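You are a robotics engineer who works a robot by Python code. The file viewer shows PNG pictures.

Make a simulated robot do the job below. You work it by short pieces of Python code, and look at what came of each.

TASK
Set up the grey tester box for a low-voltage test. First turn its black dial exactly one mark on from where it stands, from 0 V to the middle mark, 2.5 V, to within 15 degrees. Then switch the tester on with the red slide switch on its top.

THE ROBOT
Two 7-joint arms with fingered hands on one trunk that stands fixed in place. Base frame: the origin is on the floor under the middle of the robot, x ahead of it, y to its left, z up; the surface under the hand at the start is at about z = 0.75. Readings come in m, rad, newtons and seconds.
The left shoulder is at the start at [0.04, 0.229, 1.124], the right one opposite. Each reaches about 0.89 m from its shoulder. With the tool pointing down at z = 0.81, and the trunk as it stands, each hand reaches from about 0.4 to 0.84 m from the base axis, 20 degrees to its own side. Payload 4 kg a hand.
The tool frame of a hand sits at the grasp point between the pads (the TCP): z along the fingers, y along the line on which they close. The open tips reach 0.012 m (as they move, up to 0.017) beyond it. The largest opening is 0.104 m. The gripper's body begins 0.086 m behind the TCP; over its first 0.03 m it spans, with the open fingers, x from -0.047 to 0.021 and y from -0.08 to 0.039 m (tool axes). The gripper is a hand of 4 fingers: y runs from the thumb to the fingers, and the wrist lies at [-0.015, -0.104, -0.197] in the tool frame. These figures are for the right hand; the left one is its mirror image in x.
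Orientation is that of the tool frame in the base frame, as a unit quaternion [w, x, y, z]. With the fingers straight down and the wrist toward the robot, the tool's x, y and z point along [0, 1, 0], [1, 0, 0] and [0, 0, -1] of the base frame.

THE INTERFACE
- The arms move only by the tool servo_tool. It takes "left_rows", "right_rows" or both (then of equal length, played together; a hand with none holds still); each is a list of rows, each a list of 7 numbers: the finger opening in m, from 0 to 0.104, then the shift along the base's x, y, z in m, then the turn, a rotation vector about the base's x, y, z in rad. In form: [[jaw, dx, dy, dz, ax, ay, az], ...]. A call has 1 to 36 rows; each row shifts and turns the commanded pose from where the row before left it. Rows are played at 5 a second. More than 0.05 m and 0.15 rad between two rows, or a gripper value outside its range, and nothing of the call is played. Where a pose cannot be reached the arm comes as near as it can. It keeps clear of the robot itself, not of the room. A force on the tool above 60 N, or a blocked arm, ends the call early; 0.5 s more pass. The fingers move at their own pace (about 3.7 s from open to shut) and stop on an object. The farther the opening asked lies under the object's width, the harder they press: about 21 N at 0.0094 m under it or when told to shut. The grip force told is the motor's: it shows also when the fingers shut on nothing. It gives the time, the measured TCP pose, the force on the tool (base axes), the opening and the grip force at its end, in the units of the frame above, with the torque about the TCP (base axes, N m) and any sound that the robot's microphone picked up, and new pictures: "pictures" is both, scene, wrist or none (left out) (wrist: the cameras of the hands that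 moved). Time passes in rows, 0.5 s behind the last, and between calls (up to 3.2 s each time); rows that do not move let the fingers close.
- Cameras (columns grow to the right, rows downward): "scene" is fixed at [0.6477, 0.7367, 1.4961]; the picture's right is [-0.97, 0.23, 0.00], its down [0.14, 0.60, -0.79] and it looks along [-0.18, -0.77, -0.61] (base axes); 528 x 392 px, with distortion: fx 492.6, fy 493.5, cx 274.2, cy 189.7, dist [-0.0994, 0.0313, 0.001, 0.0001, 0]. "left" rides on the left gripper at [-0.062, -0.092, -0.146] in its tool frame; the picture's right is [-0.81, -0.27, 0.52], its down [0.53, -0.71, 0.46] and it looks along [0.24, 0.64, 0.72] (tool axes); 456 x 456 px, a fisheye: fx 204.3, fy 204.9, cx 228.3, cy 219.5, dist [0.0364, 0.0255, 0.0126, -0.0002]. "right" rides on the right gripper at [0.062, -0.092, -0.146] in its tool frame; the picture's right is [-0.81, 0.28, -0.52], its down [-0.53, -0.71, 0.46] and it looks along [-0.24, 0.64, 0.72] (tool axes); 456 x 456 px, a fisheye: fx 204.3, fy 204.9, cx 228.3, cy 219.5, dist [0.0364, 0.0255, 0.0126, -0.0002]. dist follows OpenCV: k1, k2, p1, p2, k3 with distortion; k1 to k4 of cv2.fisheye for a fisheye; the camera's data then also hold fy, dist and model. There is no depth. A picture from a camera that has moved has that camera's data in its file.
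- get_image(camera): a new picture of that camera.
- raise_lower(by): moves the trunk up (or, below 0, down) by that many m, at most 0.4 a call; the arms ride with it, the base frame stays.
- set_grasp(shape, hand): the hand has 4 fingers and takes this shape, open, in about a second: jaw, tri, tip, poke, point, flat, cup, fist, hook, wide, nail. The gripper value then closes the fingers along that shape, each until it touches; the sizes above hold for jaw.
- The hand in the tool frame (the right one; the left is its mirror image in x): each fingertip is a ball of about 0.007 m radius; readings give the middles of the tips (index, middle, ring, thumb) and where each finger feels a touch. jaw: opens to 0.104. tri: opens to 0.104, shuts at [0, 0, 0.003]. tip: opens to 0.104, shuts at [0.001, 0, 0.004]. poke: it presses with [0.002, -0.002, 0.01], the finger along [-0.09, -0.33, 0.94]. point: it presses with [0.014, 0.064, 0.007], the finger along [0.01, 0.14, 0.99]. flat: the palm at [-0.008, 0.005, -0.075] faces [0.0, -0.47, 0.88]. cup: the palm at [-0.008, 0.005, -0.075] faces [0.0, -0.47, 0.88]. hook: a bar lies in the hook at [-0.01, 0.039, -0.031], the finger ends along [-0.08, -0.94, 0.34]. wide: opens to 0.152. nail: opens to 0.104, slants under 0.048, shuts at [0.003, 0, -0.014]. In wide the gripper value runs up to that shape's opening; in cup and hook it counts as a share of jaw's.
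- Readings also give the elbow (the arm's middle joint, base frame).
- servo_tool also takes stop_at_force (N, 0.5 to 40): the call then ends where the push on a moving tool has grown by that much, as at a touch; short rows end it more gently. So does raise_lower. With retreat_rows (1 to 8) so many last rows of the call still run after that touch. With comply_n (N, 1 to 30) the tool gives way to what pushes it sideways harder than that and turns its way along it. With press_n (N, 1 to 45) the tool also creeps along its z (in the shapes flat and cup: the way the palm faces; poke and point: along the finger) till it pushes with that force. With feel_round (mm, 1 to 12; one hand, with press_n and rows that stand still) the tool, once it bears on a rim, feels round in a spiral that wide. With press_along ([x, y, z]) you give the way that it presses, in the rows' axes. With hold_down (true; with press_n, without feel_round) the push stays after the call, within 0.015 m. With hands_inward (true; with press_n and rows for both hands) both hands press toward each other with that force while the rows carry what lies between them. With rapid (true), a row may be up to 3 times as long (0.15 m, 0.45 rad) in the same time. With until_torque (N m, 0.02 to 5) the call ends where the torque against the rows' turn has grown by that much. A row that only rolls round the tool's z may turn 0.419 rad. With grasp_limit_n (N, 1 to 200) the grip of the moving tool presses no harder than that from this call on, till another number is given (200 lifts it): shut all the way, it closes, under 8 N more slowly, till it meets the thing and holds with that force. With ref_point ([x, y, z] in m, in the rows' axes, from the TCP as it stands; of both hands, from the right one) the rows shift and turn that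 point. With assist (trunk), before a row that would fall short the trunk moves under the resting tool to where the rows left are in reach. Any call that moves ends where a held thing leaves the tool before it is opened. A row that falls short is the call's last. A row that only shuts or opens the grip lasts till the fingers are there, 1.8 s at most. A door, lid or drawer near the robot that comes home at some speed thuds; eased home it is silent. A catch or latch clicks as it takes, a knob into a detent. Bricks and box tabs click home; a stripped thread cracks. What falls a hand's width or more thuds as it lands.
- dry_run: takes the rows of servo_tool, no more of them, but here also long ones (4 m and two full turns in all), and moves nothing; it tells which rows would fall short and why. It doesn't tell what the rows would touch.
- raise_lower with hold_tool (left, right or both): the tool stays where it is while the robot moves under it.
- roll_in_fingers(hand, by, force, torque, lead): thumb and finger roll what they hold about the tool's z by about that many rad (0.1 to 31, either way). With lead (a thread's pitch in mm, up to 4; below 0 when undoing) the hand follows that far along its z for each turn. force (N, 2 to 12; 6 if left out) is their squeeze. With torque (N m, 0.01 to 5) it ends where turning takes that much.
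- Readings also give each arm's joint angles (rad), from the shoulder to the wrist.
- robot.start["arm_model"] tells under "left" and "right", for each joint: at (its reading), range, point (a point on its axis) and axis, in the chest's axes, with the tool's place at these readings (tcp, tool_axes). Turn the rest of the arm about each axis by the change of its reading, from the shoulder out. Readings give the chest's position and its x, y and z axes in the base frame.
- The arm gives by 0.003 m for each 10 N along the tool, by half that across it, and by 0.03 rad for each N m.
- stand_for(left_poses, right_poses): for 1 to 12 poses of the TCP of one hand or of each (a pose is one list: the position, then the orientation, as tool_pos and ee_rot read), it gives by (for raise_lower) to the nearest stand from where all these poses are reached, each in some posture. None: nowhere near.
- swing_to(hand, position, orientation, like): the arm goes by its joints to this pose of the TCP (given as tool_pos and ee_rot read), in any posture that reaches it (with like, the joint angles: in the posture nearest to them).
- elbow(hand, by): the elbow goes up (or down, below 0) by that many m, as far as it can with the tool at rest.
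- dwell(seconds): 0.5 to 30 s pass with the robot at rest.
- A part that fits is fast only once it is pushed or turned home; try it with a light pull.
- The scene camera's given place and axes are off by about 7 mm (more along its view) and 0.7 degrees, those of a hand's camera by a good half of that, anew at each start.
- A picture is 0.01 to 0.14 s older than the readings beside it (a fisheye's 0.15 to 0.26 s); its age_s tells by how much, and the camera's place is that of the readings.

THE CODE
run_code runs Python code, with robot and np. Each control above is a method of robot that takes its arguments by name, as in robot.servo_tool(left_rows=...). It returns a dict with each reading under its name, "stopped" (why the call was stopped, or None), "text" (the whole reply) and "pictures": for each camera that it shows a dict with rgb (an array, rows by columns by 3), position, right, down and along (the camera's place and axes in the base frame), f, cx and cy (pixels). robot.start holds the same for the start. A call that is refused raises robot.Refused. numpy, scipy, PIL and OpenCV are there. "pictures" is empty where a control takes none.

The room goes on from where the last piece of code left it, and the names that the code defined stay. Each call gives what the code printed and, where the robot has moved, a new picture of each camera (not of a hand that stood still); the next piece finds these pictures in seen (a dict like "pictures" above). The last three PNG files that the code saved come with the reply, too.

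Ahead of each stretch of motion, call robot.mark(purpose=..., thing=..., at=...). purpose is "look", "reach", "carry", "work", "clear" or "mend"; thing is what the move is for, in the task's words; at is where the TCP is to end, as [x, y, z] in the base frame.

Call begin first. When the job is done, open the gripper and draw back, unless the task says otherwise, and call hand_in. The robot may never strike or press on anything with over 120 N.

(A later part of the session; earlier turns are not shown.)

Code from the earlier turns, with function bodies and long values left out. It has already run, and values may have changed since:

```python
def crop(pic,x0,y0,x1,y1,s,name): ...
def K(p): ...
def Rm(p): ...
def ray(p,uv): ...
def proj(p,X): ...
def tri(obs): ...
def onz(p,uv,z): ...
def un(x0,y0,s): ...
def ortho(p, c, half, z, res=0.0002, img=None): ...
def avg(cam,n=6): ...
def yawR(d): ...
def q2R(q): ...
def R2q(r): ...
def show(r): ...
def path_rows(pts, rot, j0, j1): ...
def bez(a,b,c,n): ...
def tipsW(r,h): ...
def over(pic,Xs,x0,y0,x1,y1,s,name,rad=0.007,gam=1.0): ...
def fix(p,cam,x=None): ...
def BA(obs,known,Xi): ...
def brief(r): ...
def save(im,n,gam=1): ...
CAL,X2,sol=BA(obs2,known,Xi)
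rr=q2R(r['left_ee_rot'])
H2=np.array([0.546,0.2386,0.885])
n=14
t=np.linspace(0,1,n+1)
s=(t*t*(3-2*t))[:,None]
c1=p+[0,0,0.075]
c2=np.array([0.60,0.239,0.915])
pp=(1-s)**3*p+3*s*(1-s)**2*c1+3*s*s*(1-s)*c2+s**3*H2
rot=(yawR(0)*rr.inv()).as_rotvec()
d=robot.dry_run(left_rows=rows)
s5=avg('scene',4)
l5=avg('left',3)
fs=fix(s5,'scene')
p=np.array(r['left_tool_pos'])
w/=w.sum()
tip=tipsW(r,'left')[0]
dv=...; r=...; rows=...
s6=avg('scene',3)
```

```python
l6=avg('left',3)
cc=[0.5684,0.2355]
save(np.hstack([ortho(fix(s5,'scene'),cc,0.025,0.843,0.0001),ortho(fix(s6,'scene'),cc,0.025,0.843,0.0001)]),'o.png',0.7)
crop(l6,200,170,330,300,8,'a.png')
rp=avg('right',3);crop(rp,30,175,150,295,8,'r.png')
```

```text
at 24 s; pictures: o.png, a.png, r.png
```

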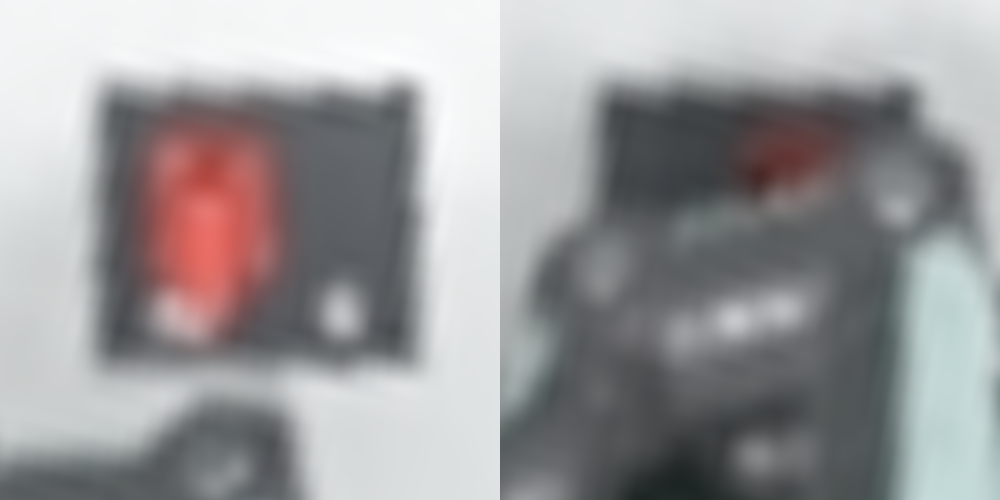

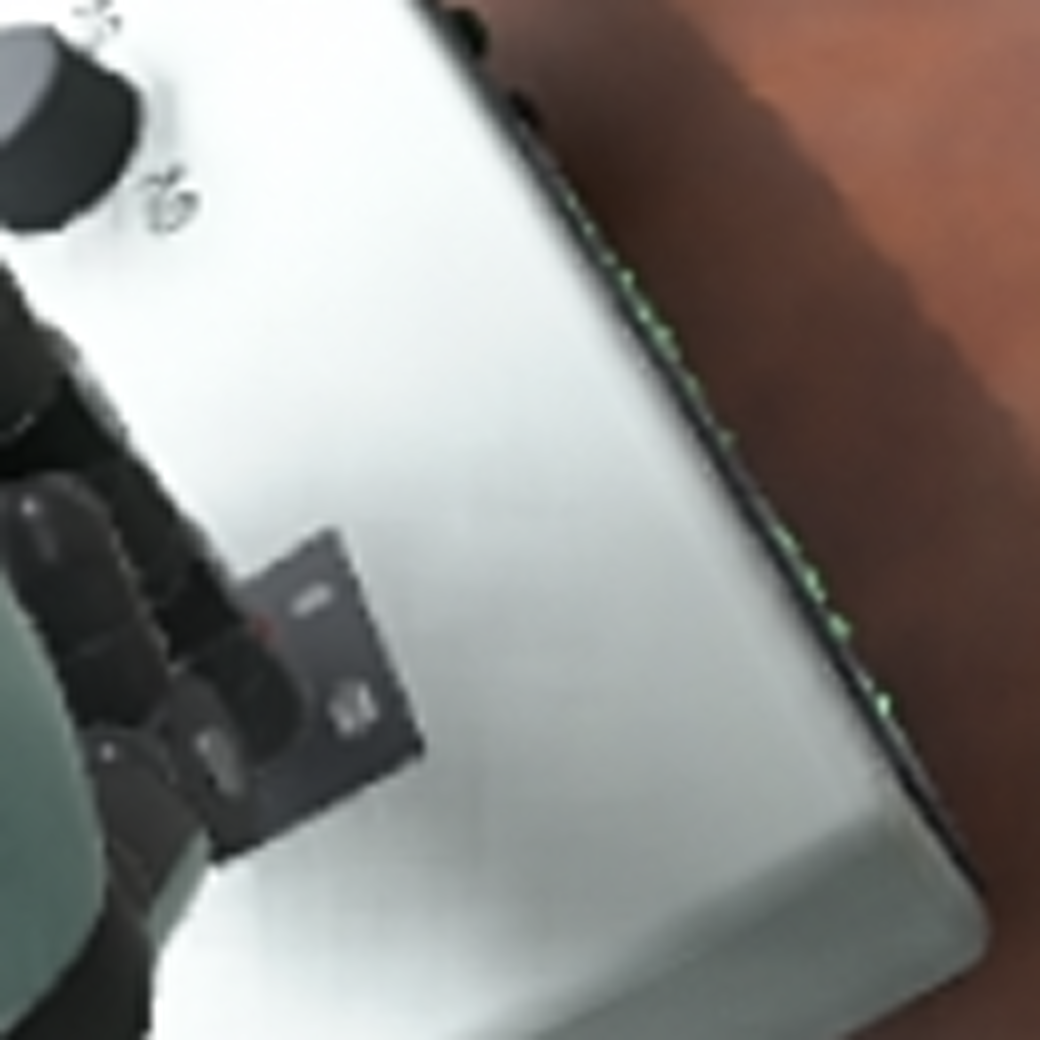

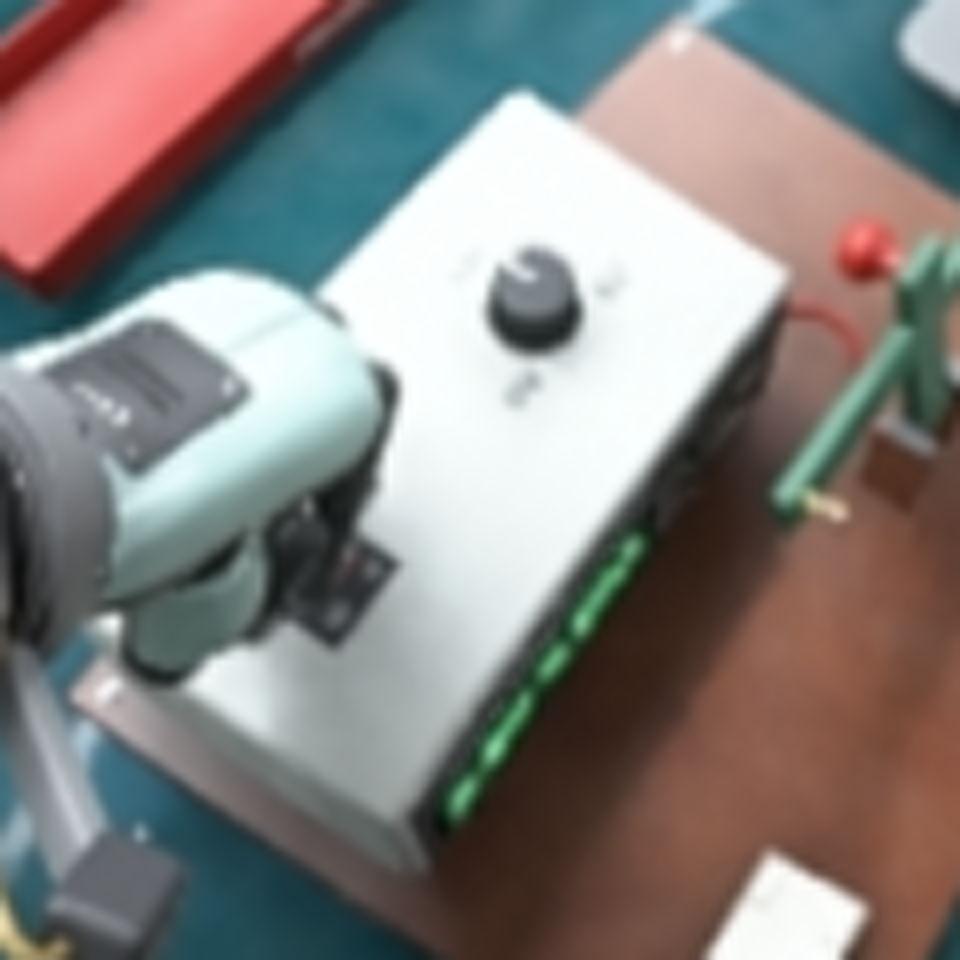

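```python
p=np.array(r['left_tool_pos']);E=np.array([0.515,0.27,1.0])
robot.mark(purpose='clear',thing='red slide switch',at=list(map(float,E)))
rows=path_rows(bez(p,p+[-0.02,0,0.07],E,9),[0,0,0],0,0.0)
r=robot.servo_tool(left_rows=rows);brief(r)
if not r['stopped']: r=robot.set_grasp(shape='jaw',hand='left');brief(r)
s7=avg('scene',4);rp=avg('right',3)
save(np.hstack([ortho(fix(s7,'scene'),cc,0.025,0.843,0.0001),ortho(fix(s7,'scene'),X2['dial_top'],0.05,0.8574,0.0002)]),'o.png')
crop(rp,30,175,150,295,8,'r.png')
```

```text
t: 26.6
left_tool_pos: [0.5166, 0.2722, 1.0004]
left_ee_rot: [0.001, 0.708, 0.706, 0.001]
left_contact_force: [0.2, 1.1, -0.2]
left_wrist_torque: [0.0, 0.01, 0.04]
left_finger_gap: 0.0
left_grasp_force: 0.1
left_shape: poke
left_fingertips: [[-0.0015, -0.0002, 0.0031], [0.0088, -0.0027, -0.0479], [0.0251, -0.0071, -0.0547], [-0.006, -0.003, -0.041]]
left_joint angles: [1.223, 1.075, -0.895, 2.154, 1.079, -1.583, 0.913]
left_elbow: [0.2198, 0.5197, 1.0798]
left joints allow a turn about the tool's z of: [3.665, -2.443]
stopped None
t: 27.5
left_tool_pos: [0.517, 0.2721, 1.0004]
left_ee_rot: [0.001, 0.708, 0.706, 0.001]
left_contact_force: [-0.4, -0.5, 0.0]
left_wrist_torque: [-0.01, -0.01, -0.01]
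left_finger_gap: 0.0984
left_grasp_force: 0.0
left_shape: jaw
left_fingertips: [[-0.0048, 0.0562, 0.0046], [0.0108, 0.0564, 0.0053], [0.0273, 0.0521, 0.0002], [-0.0001, -0.0552, 0.0028]]
left_joint angles: [1.223, 1.073, -0.897, 2.152, 1.079, -1.583, 0.913]
left_elbow: [0.218, 0.5181, 1.0787]
stopped None
at 28 s; pictures: scene, left, o.png, r.png
```

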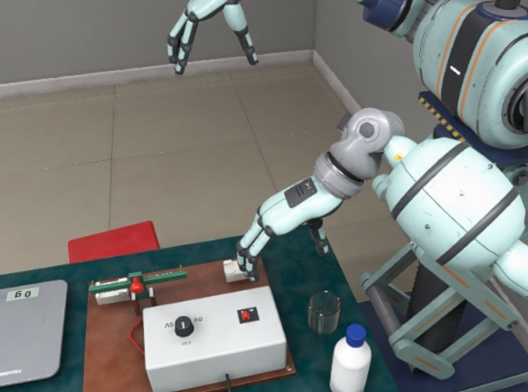

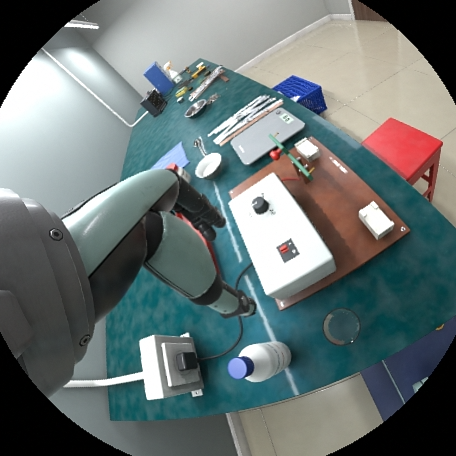

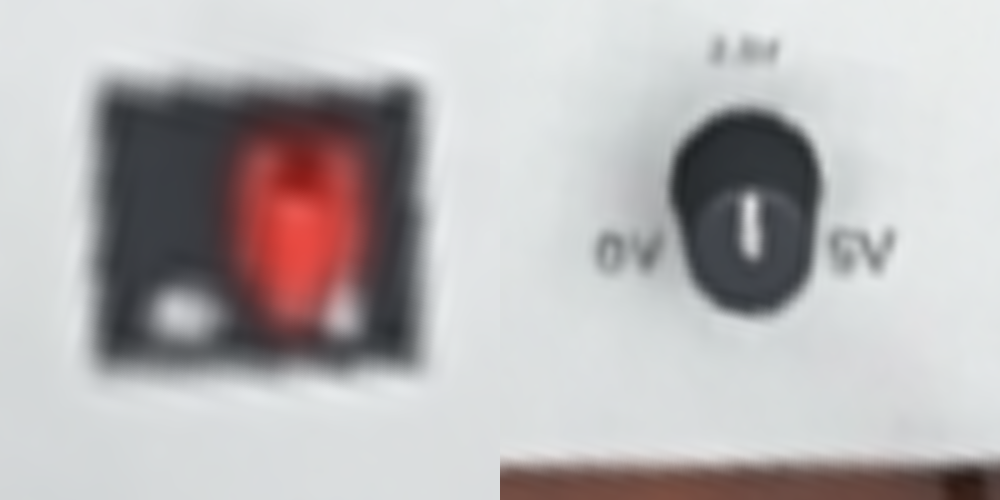

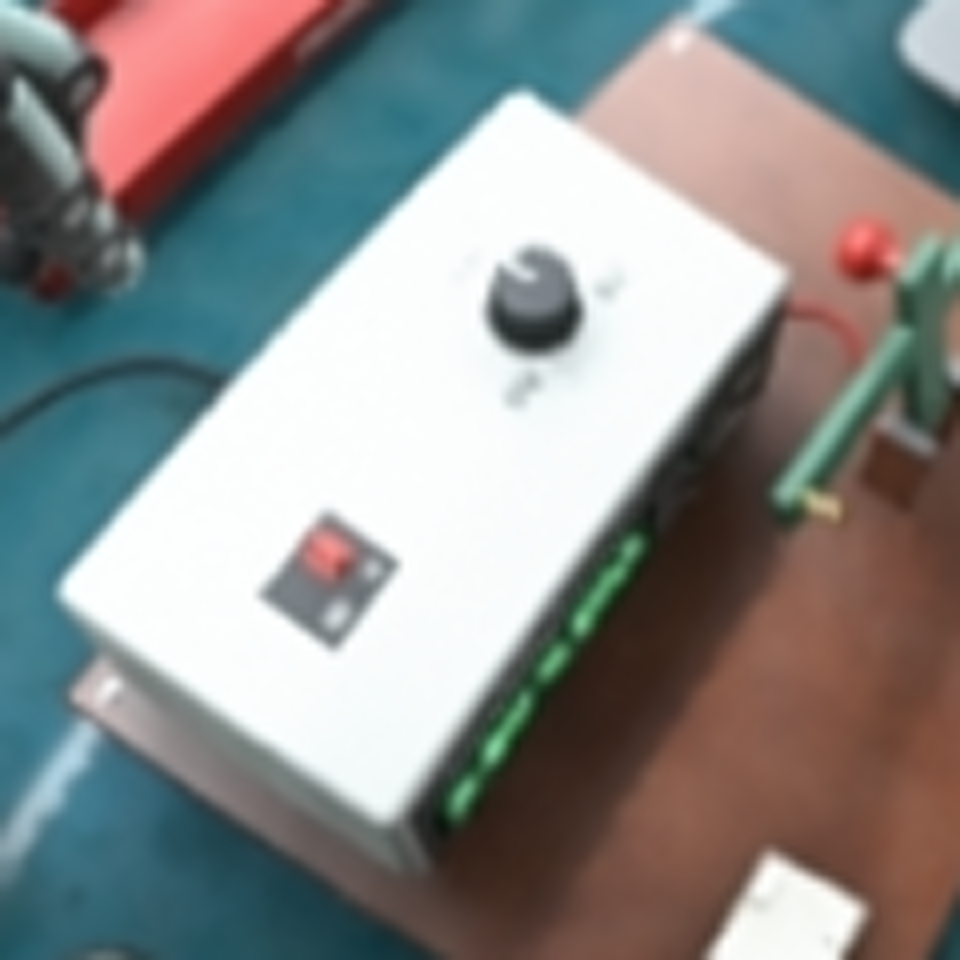

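Request:
hand_in()

```text
Handed in.
```

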